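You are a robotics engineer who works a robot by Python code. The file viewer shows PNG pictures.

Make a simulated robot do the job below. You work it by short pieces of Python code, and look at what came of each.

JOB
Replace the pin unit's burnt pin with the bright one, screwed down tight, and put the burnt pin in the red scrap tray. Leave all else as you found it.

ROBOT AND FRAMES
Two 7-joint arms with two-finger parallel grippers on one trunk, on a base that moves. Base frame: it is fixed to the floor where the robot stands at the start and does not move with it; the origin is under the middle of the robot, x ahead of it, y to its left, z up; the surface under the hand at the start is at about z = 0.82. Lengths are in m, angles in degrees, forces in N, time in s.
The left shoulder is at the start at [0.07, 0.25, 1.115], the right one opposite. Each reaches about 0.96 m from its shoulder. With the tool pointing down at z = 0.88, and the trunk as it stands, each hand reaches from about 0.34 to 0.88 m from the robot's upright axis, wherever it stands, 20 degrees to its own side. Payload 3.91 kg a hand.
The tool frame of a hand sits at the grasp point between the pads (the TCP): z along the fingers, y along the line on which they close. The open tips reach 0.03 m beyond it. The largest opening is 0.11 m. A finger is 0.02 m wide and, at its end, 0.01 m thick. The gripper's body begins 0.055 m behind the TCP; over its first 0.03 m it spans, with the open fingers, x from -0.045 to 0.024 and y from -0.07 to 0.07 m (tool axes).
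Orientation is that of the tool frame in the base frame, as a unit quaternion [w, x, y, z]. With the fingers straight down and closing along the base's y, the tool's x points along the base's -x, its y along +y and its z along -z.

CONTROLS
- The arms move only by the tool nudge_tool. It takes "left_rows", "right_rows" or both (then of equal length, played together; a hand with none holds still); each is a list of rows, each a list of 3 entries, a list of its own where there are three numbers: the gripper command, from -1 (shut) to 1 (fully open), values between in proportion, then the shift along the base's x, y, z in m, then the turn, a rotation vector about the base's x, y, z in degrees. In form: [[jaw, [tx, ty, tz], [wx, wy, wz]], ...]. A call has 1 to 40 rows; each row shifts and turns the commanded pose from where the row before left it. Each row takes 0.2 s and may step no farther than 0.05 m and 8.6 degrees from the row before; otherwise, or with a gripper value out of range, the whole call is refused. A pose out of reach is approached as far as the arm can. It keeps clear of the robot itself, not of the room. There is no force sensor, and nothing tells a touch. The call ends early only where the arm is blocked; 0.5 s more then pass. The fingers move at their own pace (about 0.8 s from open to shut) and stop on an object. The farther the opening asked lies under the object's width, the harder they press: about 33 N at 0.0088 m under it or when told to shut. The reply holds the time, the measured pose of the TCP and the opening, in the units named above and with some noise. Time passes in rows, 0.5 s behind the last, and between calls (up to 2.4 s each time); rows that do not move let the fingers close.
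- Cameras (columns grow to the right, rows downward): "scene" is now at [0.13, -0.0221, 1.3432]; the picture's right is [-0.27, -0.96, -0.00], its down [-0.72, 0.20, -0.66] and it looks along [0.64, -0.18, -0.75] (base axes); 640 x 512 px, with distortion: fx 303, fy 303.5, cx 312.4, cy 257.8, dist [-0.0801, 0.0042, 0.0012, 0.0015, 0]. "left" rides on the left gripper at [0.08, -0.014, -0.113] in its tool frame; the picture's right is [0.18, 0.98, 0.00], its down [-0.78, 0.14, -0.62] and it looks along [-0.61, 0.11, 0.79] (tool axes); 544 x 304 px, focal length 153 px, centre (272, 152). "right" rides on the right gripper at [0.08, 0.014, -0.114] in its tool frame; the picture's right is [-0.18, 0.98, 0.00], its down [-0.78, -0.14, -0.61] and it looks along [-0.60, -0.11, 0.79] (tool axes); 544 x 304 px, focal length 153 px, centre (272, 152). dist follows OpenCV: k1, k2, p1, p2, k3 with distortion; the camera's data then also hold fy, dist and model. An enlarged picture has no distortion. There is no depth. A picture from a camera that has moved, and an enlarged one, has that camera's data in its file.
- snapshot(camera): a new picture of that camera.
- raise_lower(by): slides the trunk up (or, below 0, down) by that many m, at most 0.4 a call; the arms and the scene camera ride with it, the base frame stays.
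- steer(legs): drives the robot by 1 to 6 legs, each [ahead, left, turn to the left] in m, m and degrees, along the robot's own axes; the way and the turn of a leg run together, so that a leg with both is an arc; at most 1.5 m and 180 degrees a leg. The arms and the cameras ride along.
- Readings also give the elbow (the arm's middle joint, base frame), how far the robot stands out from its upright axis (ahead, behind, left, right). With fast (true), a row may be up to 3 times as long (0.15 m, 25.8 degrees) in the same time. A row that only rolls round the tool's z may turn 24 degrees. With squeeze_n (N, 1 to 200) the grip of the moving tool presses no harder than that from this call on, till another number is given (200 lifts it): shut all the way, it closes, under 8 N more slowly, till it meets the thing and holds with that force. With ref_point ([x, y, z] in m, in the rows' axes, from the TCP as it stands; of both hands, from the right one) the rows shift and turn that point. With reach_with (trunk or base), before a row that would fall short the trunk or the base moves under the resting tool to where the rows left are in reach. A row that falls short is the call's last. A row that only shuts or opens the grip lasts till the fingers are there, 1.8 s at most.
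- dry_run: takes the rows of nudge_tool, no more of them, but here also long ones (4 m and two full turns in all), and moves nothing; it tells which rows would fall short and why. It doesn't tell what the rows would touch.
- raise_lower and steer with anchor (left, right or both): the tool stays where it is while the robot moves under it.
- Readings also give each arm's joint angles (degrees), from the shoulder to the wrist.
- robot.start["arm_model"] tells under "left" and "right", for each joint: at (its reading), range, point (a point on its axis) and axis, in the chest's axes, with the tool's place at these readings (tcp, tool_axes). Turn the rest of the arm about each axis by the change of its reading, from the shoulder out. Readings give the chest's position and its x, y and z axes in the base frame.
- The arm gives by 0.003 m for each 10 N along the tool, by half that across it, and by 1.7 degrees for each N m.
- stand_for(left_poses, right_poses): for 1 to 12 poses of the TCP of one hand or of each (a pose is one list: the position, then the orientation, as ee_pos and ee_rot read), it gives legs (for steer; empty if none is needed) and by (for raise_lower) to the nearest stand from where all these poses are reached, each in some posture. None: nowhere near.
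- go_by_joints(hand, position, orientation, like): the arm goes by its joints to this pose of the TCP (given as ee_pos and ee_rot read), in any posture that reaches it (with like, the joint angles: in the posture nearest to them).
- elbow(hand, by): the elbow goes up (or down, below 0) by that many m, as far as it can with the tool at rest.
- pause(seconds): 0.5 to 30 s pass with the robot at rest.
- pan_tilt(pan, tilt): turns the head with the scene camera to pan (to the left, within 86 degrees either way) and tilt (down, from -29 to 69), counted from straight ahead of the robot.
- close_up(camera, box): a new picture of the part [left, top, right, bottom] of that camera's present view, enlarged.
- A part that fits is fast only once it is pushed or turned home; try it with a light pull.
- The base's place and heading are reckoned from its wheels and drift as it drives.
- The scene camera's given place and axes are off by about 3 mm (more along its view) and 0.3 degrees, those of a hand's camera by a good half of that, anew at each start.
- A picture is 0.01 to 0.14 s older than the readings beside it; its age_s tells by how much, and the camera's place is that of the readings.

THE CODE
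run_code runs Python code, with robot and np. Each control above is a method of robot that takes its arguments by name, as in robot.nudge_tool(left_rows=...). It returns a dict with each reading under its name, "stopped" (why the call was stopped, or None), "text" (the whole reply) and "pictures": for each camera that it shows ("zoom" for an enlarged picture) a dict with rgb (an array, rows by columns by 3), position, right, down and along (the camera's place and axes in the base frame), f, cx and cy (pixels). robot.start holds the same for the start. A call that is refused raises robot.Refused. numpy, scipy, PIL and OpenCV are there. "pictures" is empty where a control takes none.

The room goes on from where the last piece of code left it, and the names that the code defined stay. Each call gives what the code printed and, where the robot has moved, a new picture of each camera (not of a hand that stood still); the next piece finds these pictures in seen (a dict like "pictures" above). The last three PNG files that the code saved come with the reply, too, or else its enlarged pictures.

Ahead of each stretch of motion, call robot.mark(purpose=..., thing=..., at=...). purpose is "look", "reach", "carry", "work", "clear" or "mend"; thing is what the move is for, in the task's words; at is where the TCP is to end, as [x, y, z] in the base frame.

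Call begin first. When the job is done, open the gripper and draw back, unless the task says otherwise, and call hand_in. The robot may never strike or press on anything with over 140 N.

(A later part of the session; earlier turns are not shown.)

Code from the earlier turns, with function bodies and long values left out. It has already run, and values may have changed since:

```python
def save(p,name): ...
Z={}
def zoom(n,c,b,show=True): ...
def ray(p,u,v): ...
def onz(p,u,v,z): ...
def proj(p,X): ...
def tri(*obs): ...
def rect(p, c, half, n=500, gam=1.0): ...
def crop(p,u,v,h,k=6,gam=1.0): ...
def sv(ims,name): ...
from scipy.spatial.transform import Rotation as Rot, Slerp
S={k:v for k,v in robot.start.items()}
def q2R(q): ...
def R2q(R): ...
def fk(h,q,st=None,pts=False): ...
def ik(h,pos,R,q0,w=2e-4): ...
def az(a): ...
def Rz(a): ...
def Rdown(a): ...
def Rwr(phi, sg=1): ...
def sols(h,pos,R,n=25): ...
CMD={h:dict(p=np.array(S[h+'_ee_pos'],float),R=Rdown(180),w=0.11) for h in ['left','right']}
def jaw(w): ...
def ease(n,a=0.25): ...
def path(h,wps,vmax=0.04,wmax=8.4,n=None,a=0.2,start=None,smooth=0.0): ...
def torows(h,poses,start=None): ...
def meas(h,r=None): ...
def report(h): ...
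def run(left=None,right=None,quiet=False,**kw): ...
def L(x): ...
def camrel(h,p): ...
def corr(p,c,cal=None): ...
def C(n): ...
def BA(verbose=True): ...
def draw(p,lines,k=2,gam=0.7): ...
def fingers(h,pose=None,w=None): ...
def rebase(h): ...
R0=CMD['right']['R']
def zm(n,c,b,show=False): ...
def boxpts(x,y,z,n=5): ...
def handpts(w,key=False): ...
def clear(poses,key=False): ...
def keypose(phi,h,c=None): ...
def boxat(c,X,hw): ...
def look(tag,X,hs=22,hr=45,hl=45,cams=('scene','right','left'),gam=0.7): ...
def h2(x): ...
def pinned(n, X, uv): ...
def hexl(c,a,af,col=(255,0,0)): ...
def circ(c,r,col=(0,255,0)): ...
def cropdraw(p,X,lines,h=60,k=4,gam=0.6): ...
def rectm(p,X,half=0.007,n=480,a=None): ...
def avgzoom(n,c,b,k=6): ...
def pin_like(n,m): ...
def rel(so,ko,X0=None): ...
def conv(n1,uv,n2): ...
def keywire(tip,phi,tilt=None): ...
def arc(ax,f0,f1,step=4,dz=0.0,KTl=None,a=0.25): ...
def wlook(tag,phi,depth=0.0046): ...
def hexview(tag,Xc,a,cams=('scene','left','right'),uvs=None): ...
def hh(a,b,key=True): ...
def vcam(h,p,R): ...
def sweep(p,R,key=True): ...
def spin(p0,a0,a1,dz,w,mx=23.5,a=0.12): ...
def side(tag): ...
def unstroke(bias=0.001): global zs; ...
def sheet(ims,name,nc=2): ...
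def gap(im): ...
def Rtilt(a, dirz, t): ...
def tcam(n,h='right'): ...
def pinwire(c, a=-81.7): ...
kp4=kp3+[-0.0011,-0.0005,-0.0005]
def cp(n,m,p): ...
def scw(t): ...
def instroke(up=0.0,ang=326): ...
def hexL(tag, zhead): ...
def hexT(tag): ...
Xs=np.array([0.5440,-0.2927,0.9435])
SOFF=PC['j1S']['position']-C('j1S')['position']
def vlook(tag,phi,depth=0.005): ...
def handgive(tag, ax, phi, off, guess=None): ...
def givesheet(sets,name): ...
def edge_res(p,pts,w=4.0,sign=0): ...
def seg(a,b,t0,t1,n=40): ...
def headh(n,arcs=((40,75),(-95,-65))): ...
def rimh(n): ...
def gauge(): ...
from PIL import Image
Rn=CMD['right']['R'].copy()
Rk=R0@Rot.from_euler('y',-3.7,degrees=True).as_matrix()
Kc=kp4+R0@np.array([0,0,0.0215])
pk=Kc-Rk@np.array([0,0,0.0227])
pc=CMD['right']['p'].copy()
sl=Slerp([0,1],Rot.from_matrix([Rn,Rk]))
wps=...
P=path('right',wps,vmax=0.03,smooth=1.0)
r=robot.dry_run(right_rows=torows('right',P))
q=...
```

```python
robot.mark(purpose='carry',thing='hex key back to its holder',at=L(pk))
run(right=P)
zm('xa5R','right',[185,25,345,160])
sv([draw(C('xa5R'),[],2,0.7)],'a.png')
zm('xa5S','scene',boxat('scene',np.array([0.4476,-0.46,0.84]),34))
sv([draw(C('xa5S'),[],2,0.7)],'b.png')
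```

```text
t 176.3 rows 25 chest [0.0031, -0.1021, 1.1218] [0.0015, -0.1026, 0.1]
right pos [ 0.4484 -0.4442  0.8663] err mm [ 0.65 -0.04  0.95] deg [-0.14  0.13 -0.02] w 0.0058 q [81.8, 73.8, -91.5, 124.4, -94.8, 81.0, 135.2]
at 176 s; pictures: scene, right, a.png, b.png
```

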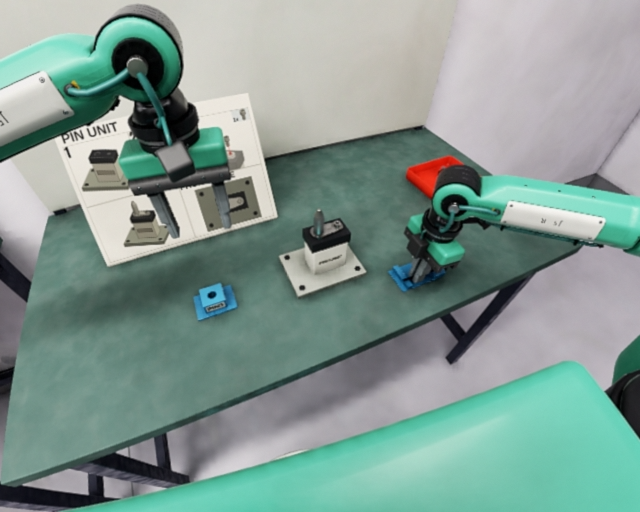

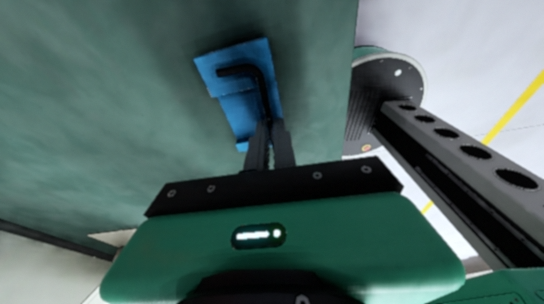

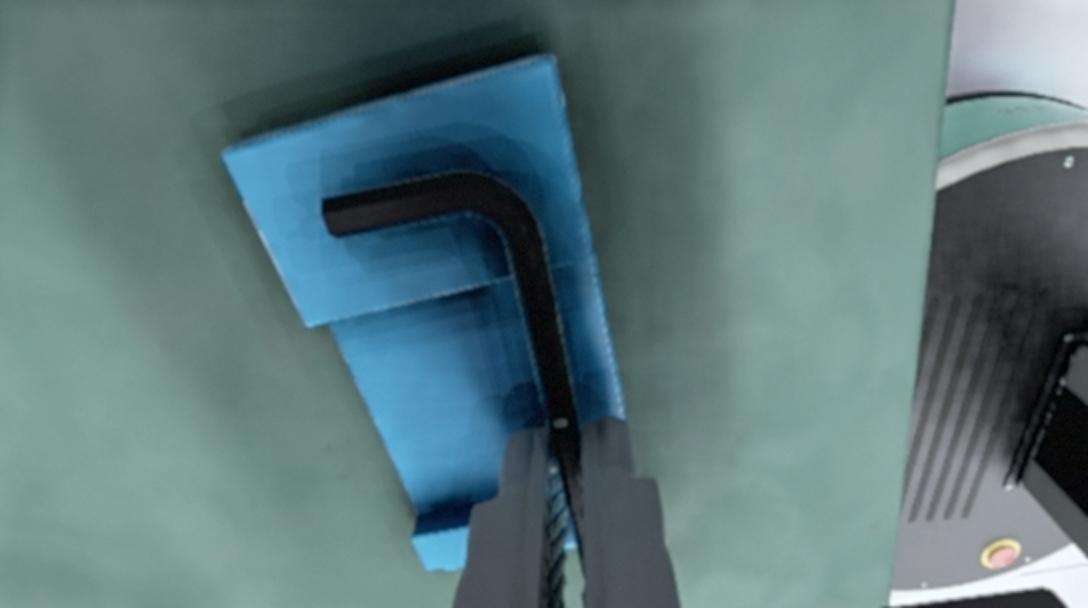

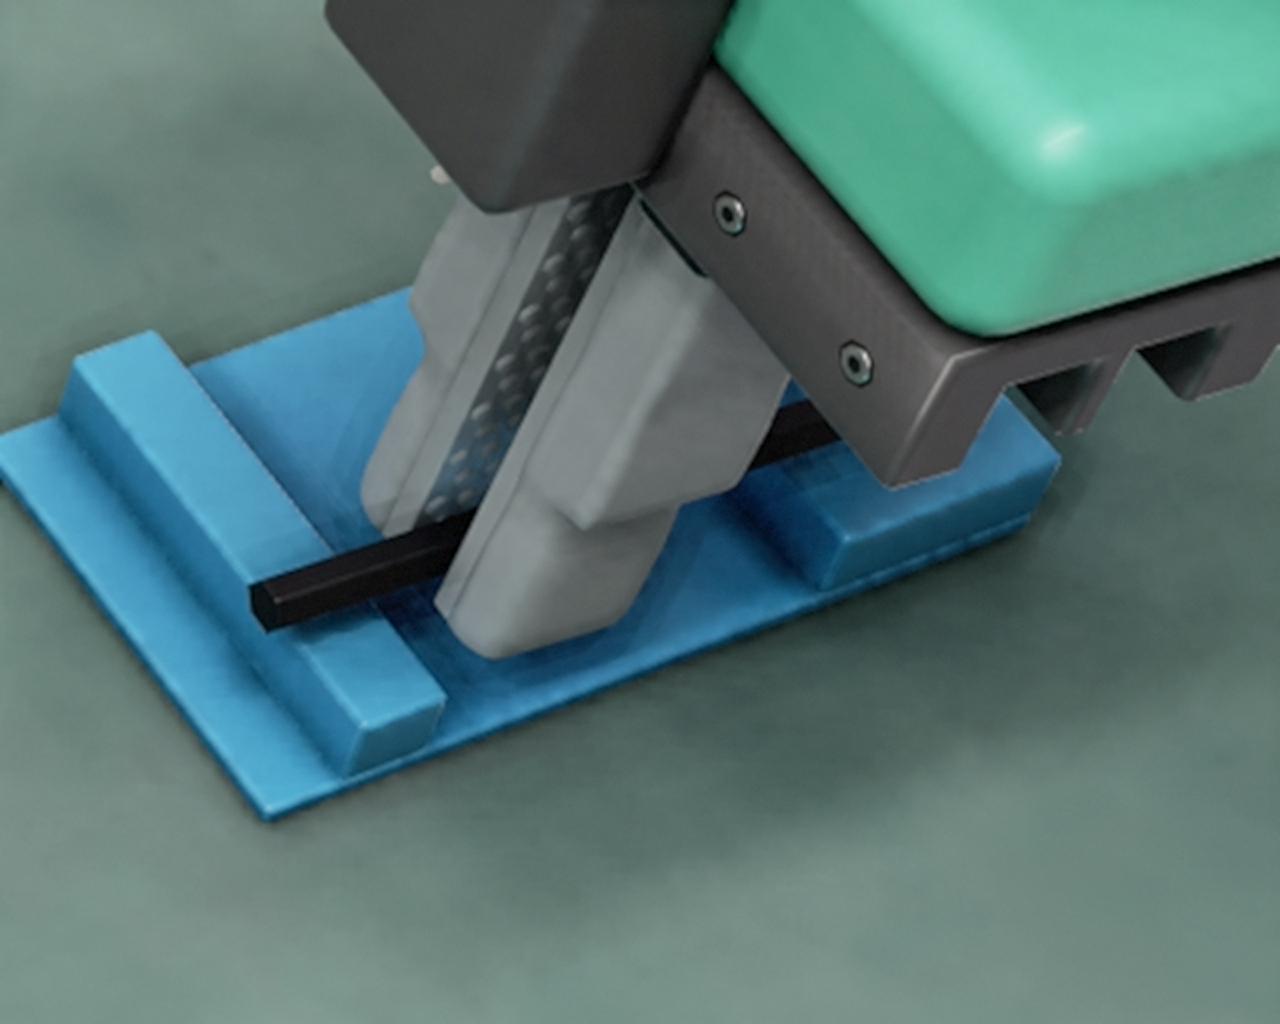

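```python
try:
    hexview('xa6',Xs,-57,('scene','left'),{'scene':SOFF})
except Exception as e: print('ERR',e)
print([k for k in Z if k.startswith('xa6')])
zm('xa6u','scene',boxat('scene',np.array([0.541,-0.272,0.95]),26))
sv([draw(C('xa6u'),[],2,0.7)],'c.png')
```

```text
0.5378742901168344
4.236677370732733
['xa6scene', 'xa6left']
at 176 s; pictures: a.png, c.png
```

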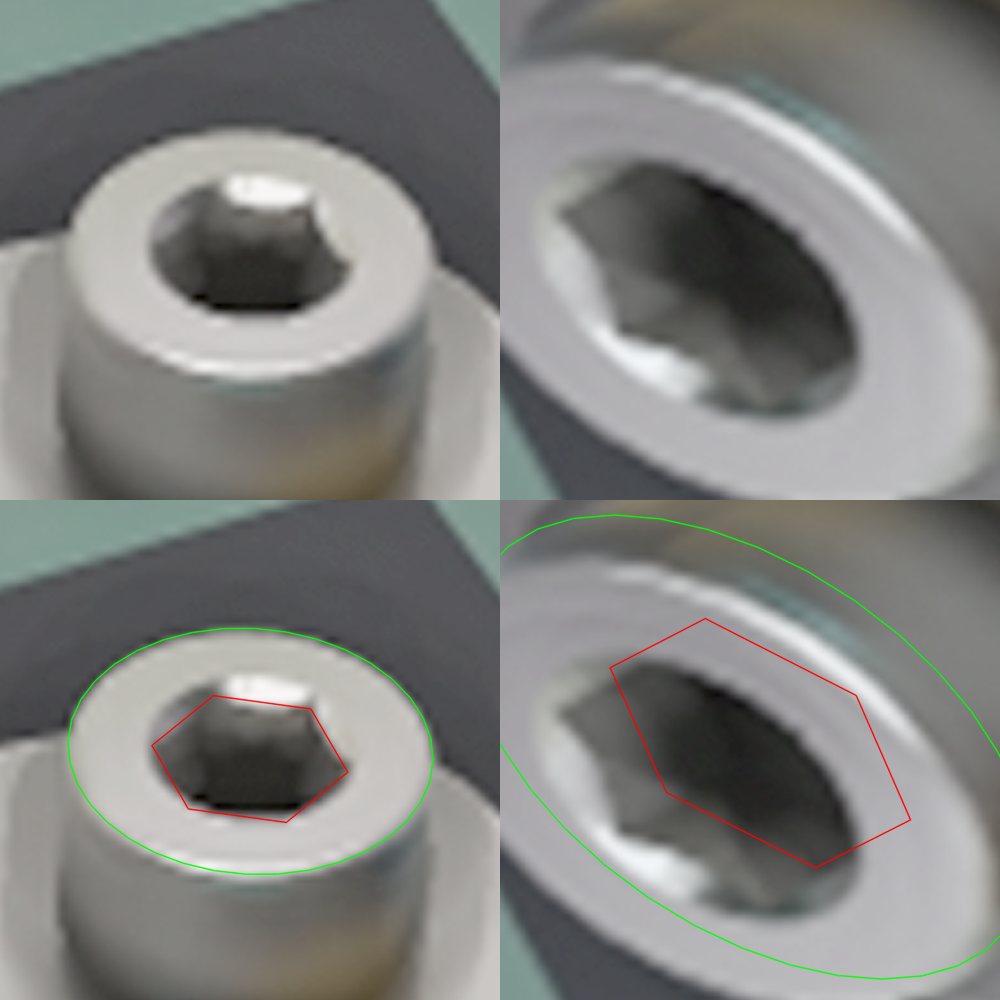

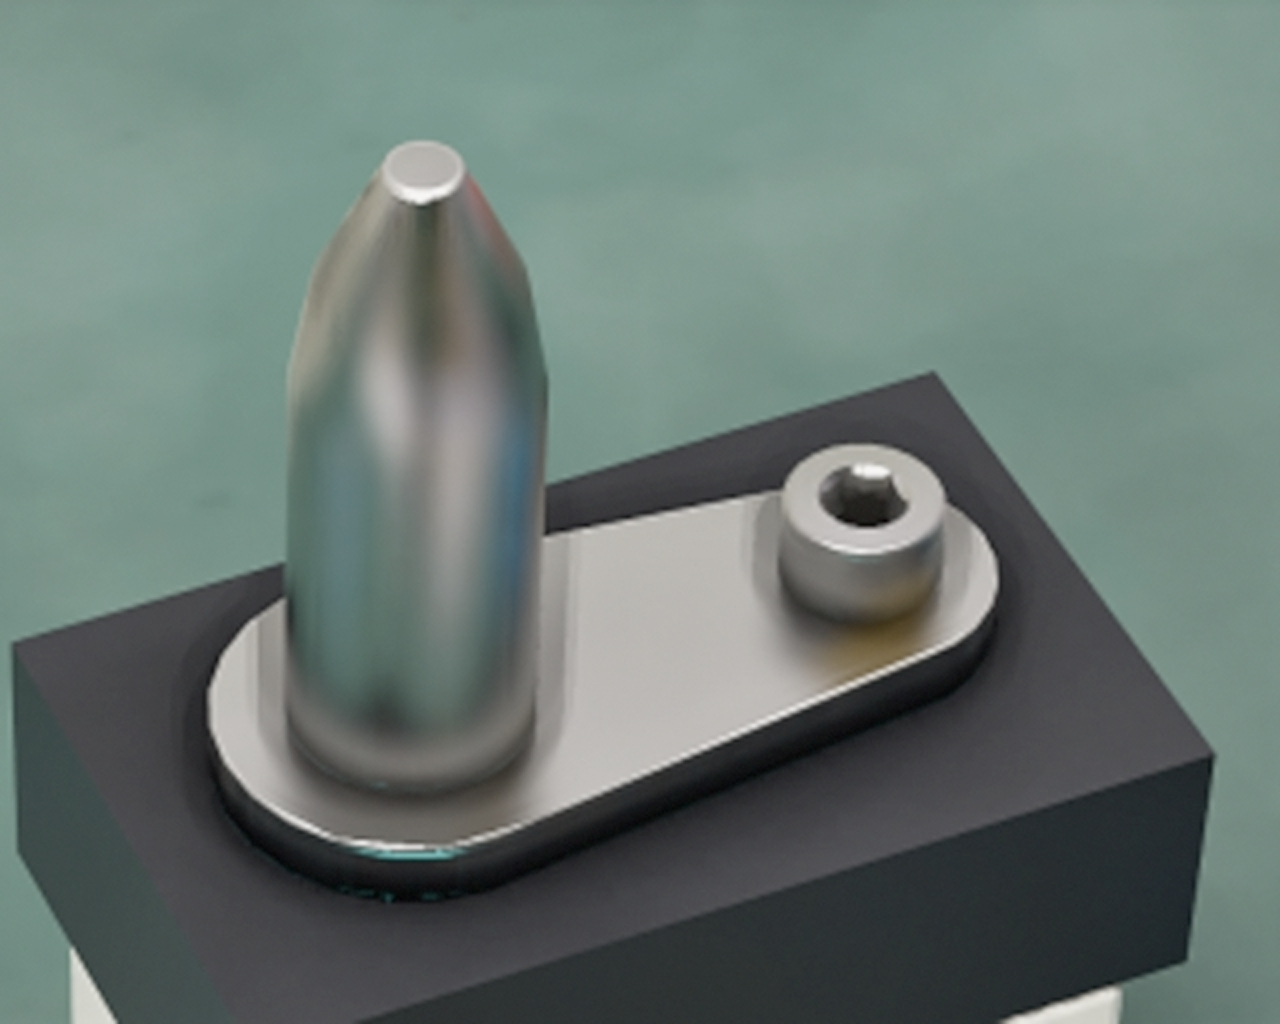

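```python
pd=pk+[-0.0005,0,-0.0006]
p5=CMD['right']['p'].copy()
robot.mark(purpose='carry',thing='hex key back to its holder',at=L(pd))
run(right=[(p5+(pd-p5)*s,Rk,0) for s in (0.55,0.9,1.0)])
zm('xa7S','scene',boxat('scene',np.array([0.4476,-0.46,0.84]),34))
sv([draw(C('xa7S'),[],2,0.7)],'b.png')
zm('xa7R','right',[185,25,345,160])
sv([draw(C('xa7R'),[],2,0.7)],'a.png')
```

```text
t 177.2 rows 3 chest [0.003, -0.102, 1.1218] [0.0015, -0.1026, 0.1]
right pos [ 0.4476 -0.4436  0.8599] err mm [0.35 0.56 0.15] deg [-0.05  0.06 -0.18] w 0.0058 q [81.2, 73.7, -91.7, 124.4, -95.4, 80.4, 135.3]
at 177 s; pictures: scene, right, b.png, a.png
```

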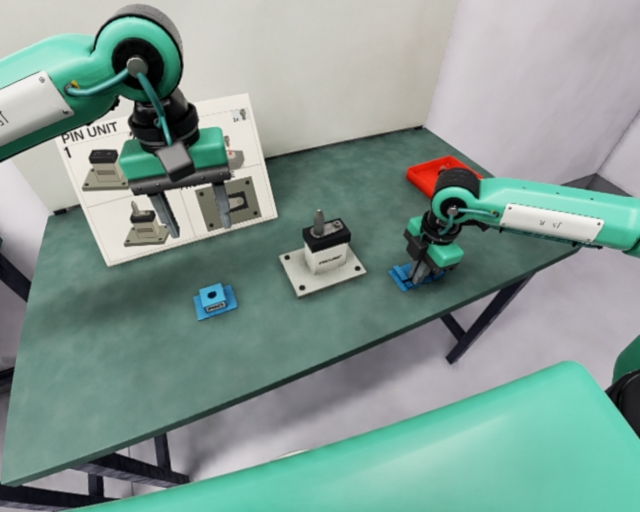

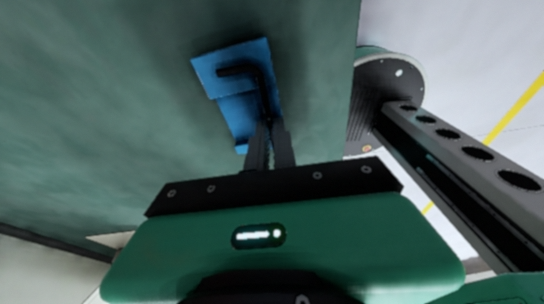

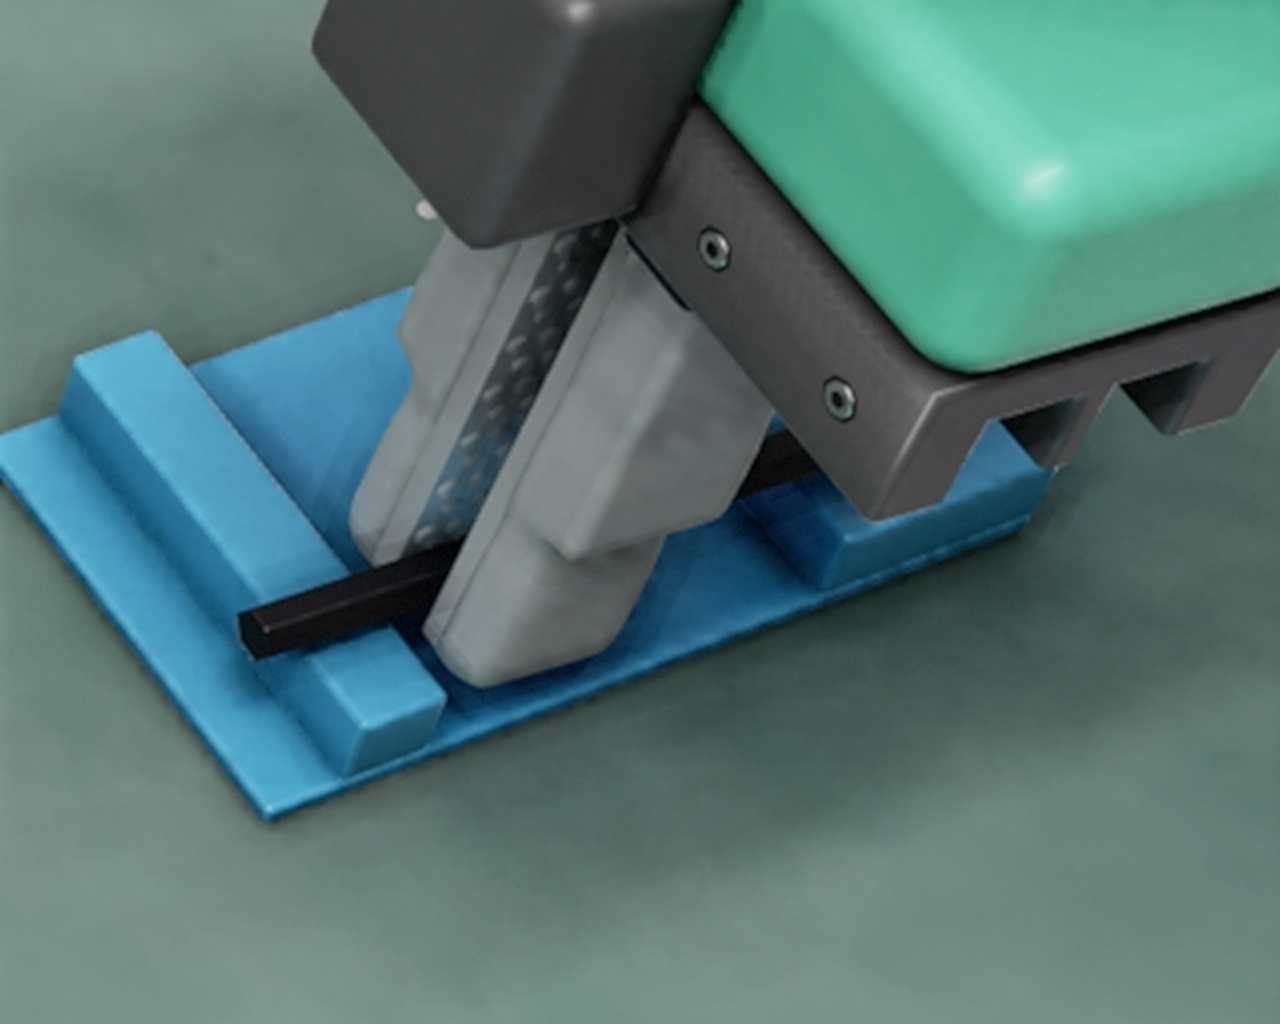

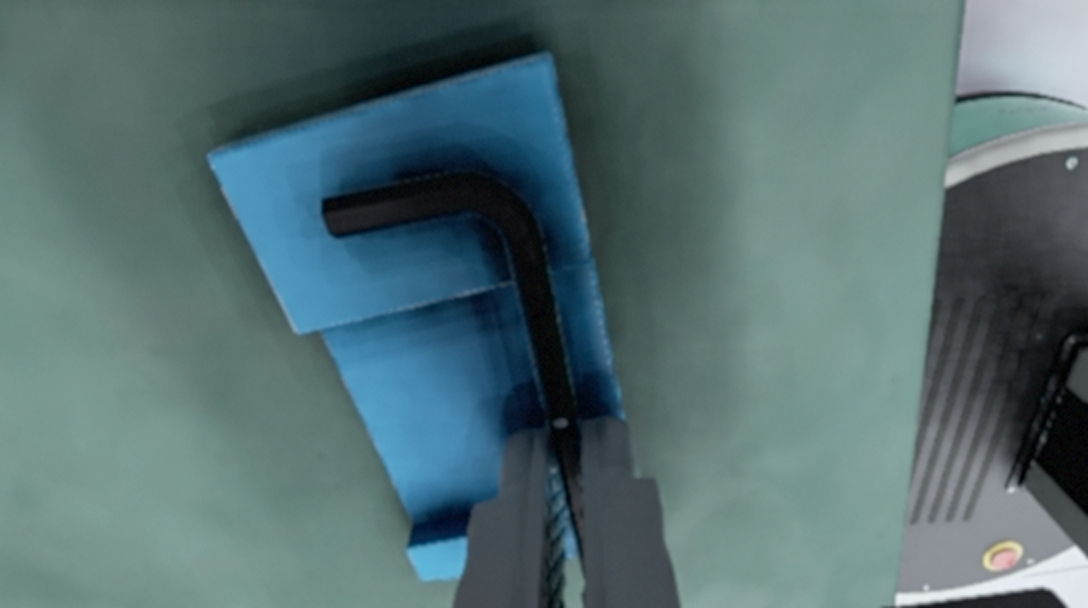

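```python
pe=pd+[-0.02,0.0,0.17]
robot.mark(purpose='clear',thing='hex key',at=L(pe))
P=[(pd,Rk,0.02),(pd,Rk,0.02)]+path('right',[(pd+[0,0,0.03],Rk,0.022),(pe,Rk,0.06)],vmax=0.04,start=(pd,Rk,0.02)) if False else None
dz=[0,0,0.005,0.018,0.042,0.075,0.11,0.14,0.16,0.17]
P=[(pd+[-0.02*max(0,(d-0.03)/0.14),0,d],Rk,0.02+0.04*max(0,(d-0.02)/0.15)) for d in dz]
run(right=P)
zm('xa8S','scene',boxat('scene',np.array([0.4476,-0.47,0.835]),34))
sv([draw(C('xa8S'),[],2,0.7)],'b.png')
```

```text
t 179.8 rows 10 chest [0.003, -0.1026, 1.1234] [0.0014, -0.1026, 0.1]
right pos [ 0.4285 -0.4431  1.0298] err mm [1.25 1.06 0.05] deg [ 0.04 -0.18 -0.19] w 0.0599 q [95.5, 74.8, -78.9, 126.5, -76.7, 99.4, 138.0]
at 180 s; pictures: scene, right, b.png
```

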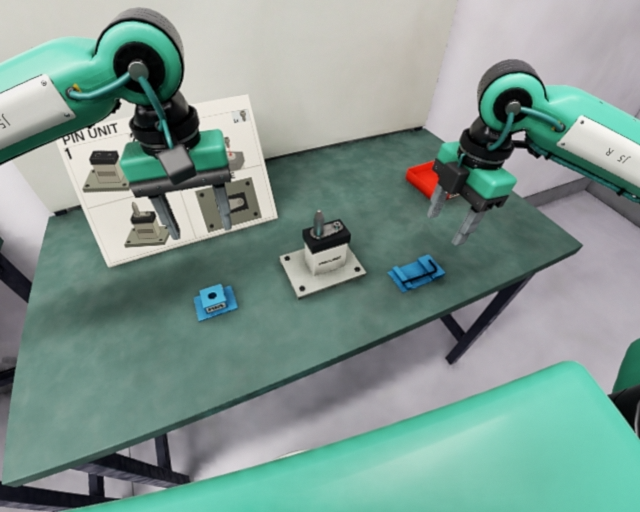

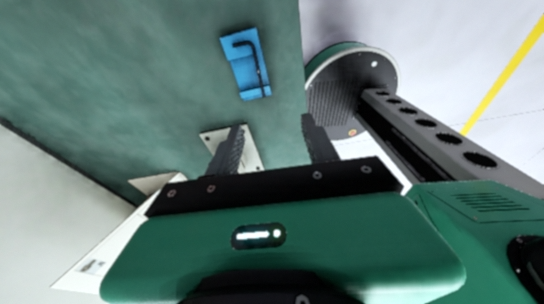

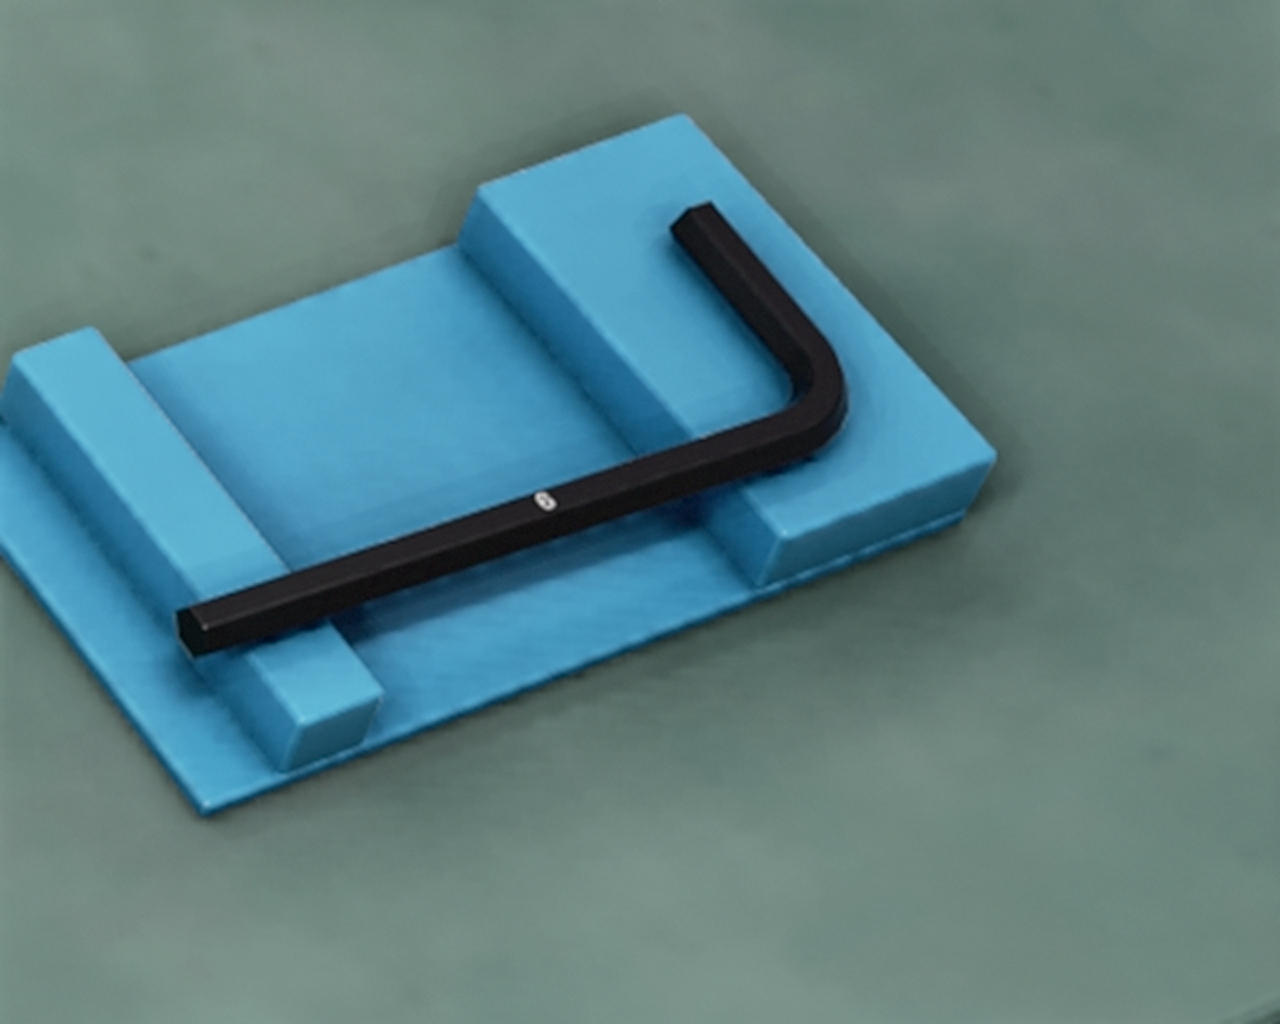

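```python
pl=robot.snapshot(camera='left')['pictures']['left']
Image.fromarray(pl['rgb']).resize((1088,608)).save('a.png')
sv([draw(C('board'),[],2,0.9)],'b.png')
zm('xa9u','scene',boxat('scene',np.array([0.541,-0.272,0.91]),55))
sv([draw(C('xa9u'),[],2,0.8)],'c.png')
```

```text
at 180 s; pictures: a.png, b.png, c.png
```

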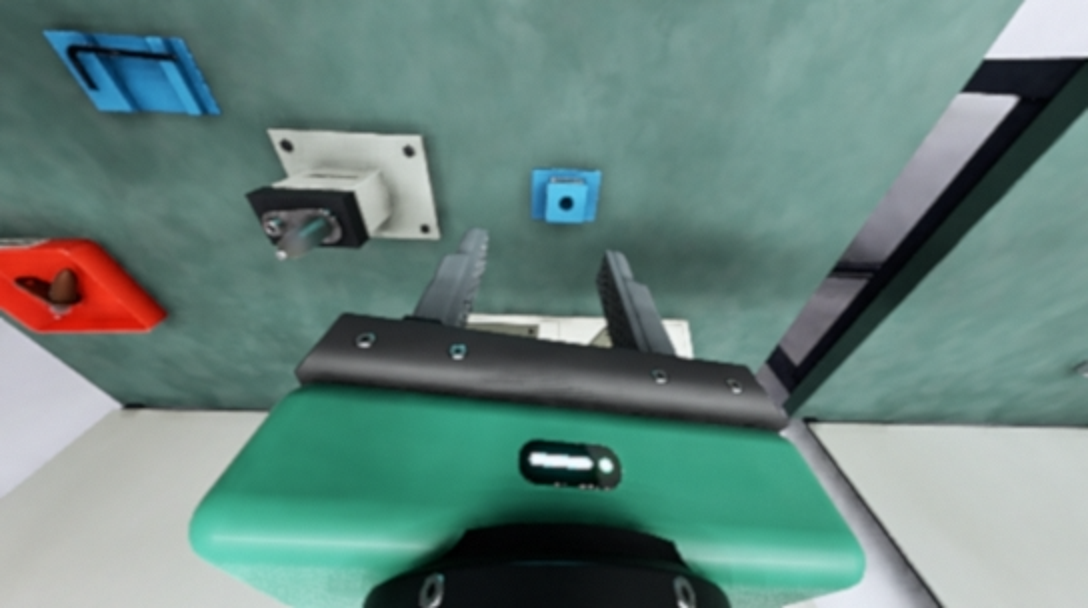

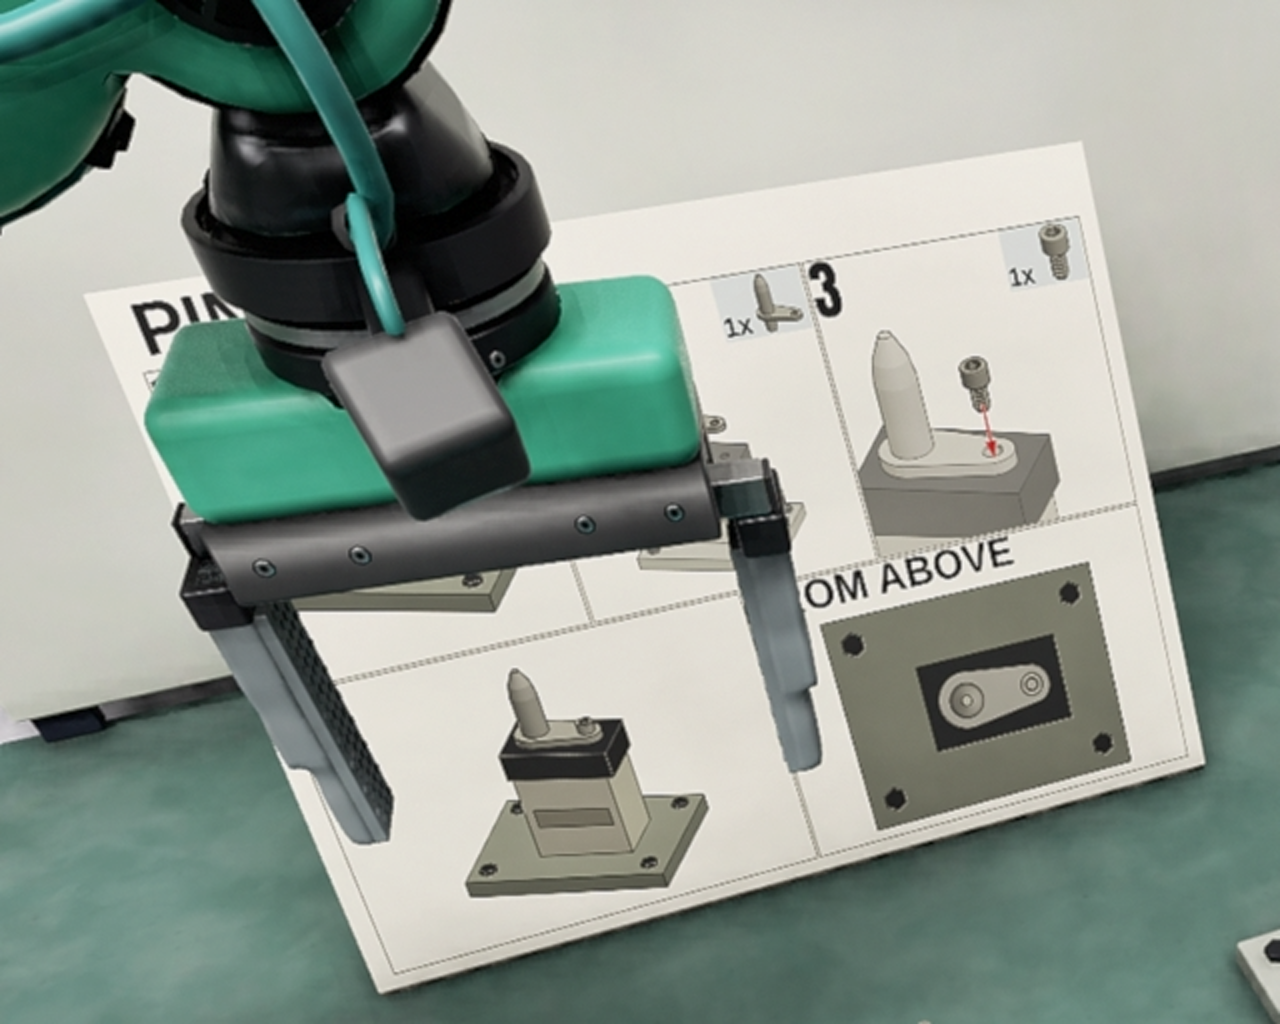

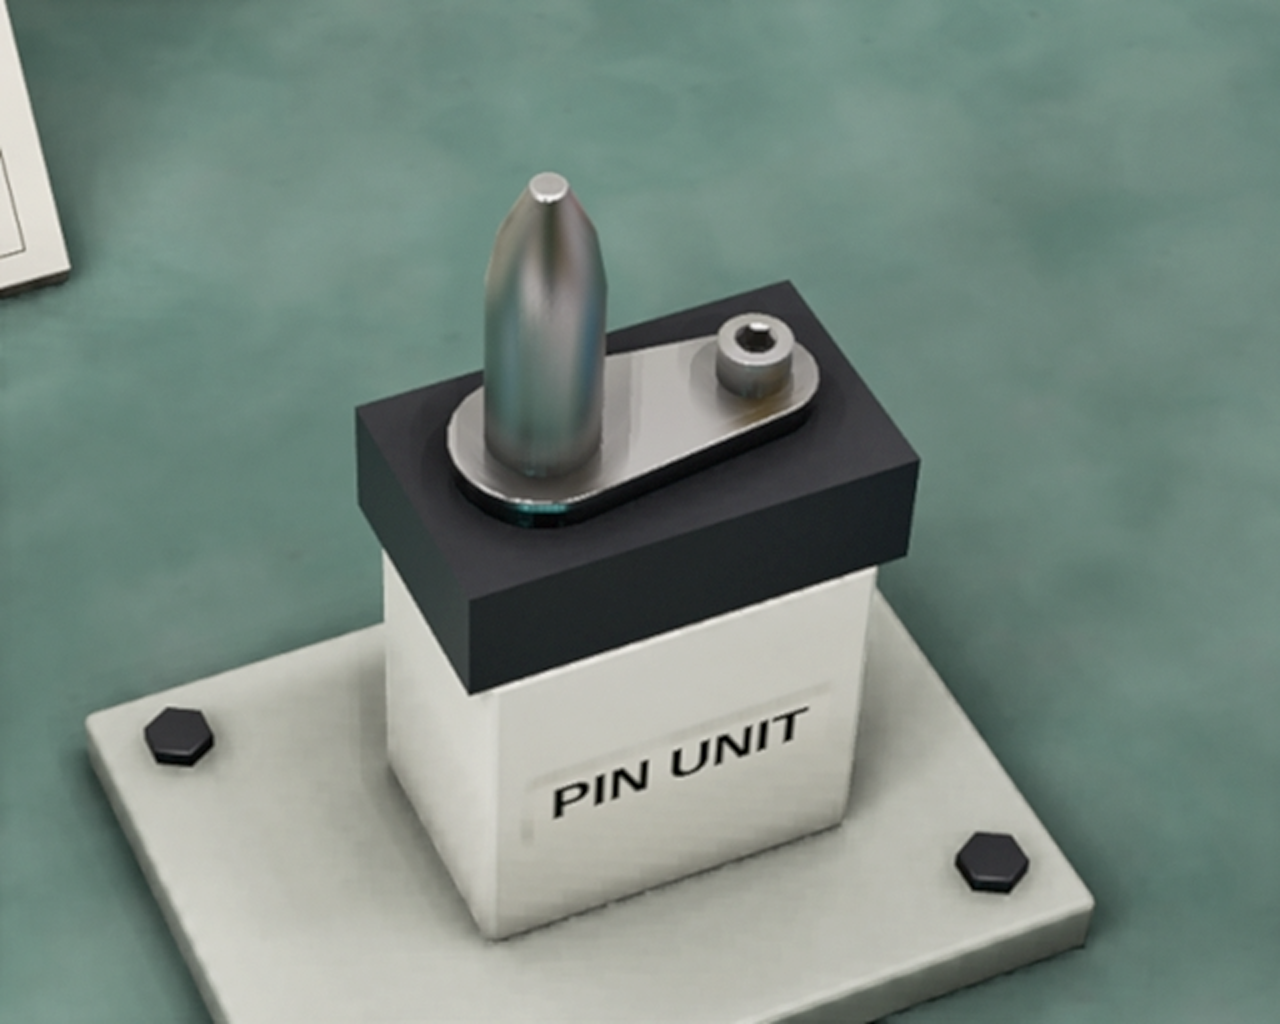

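Request:
hand_in()

```text
Handed in.
```

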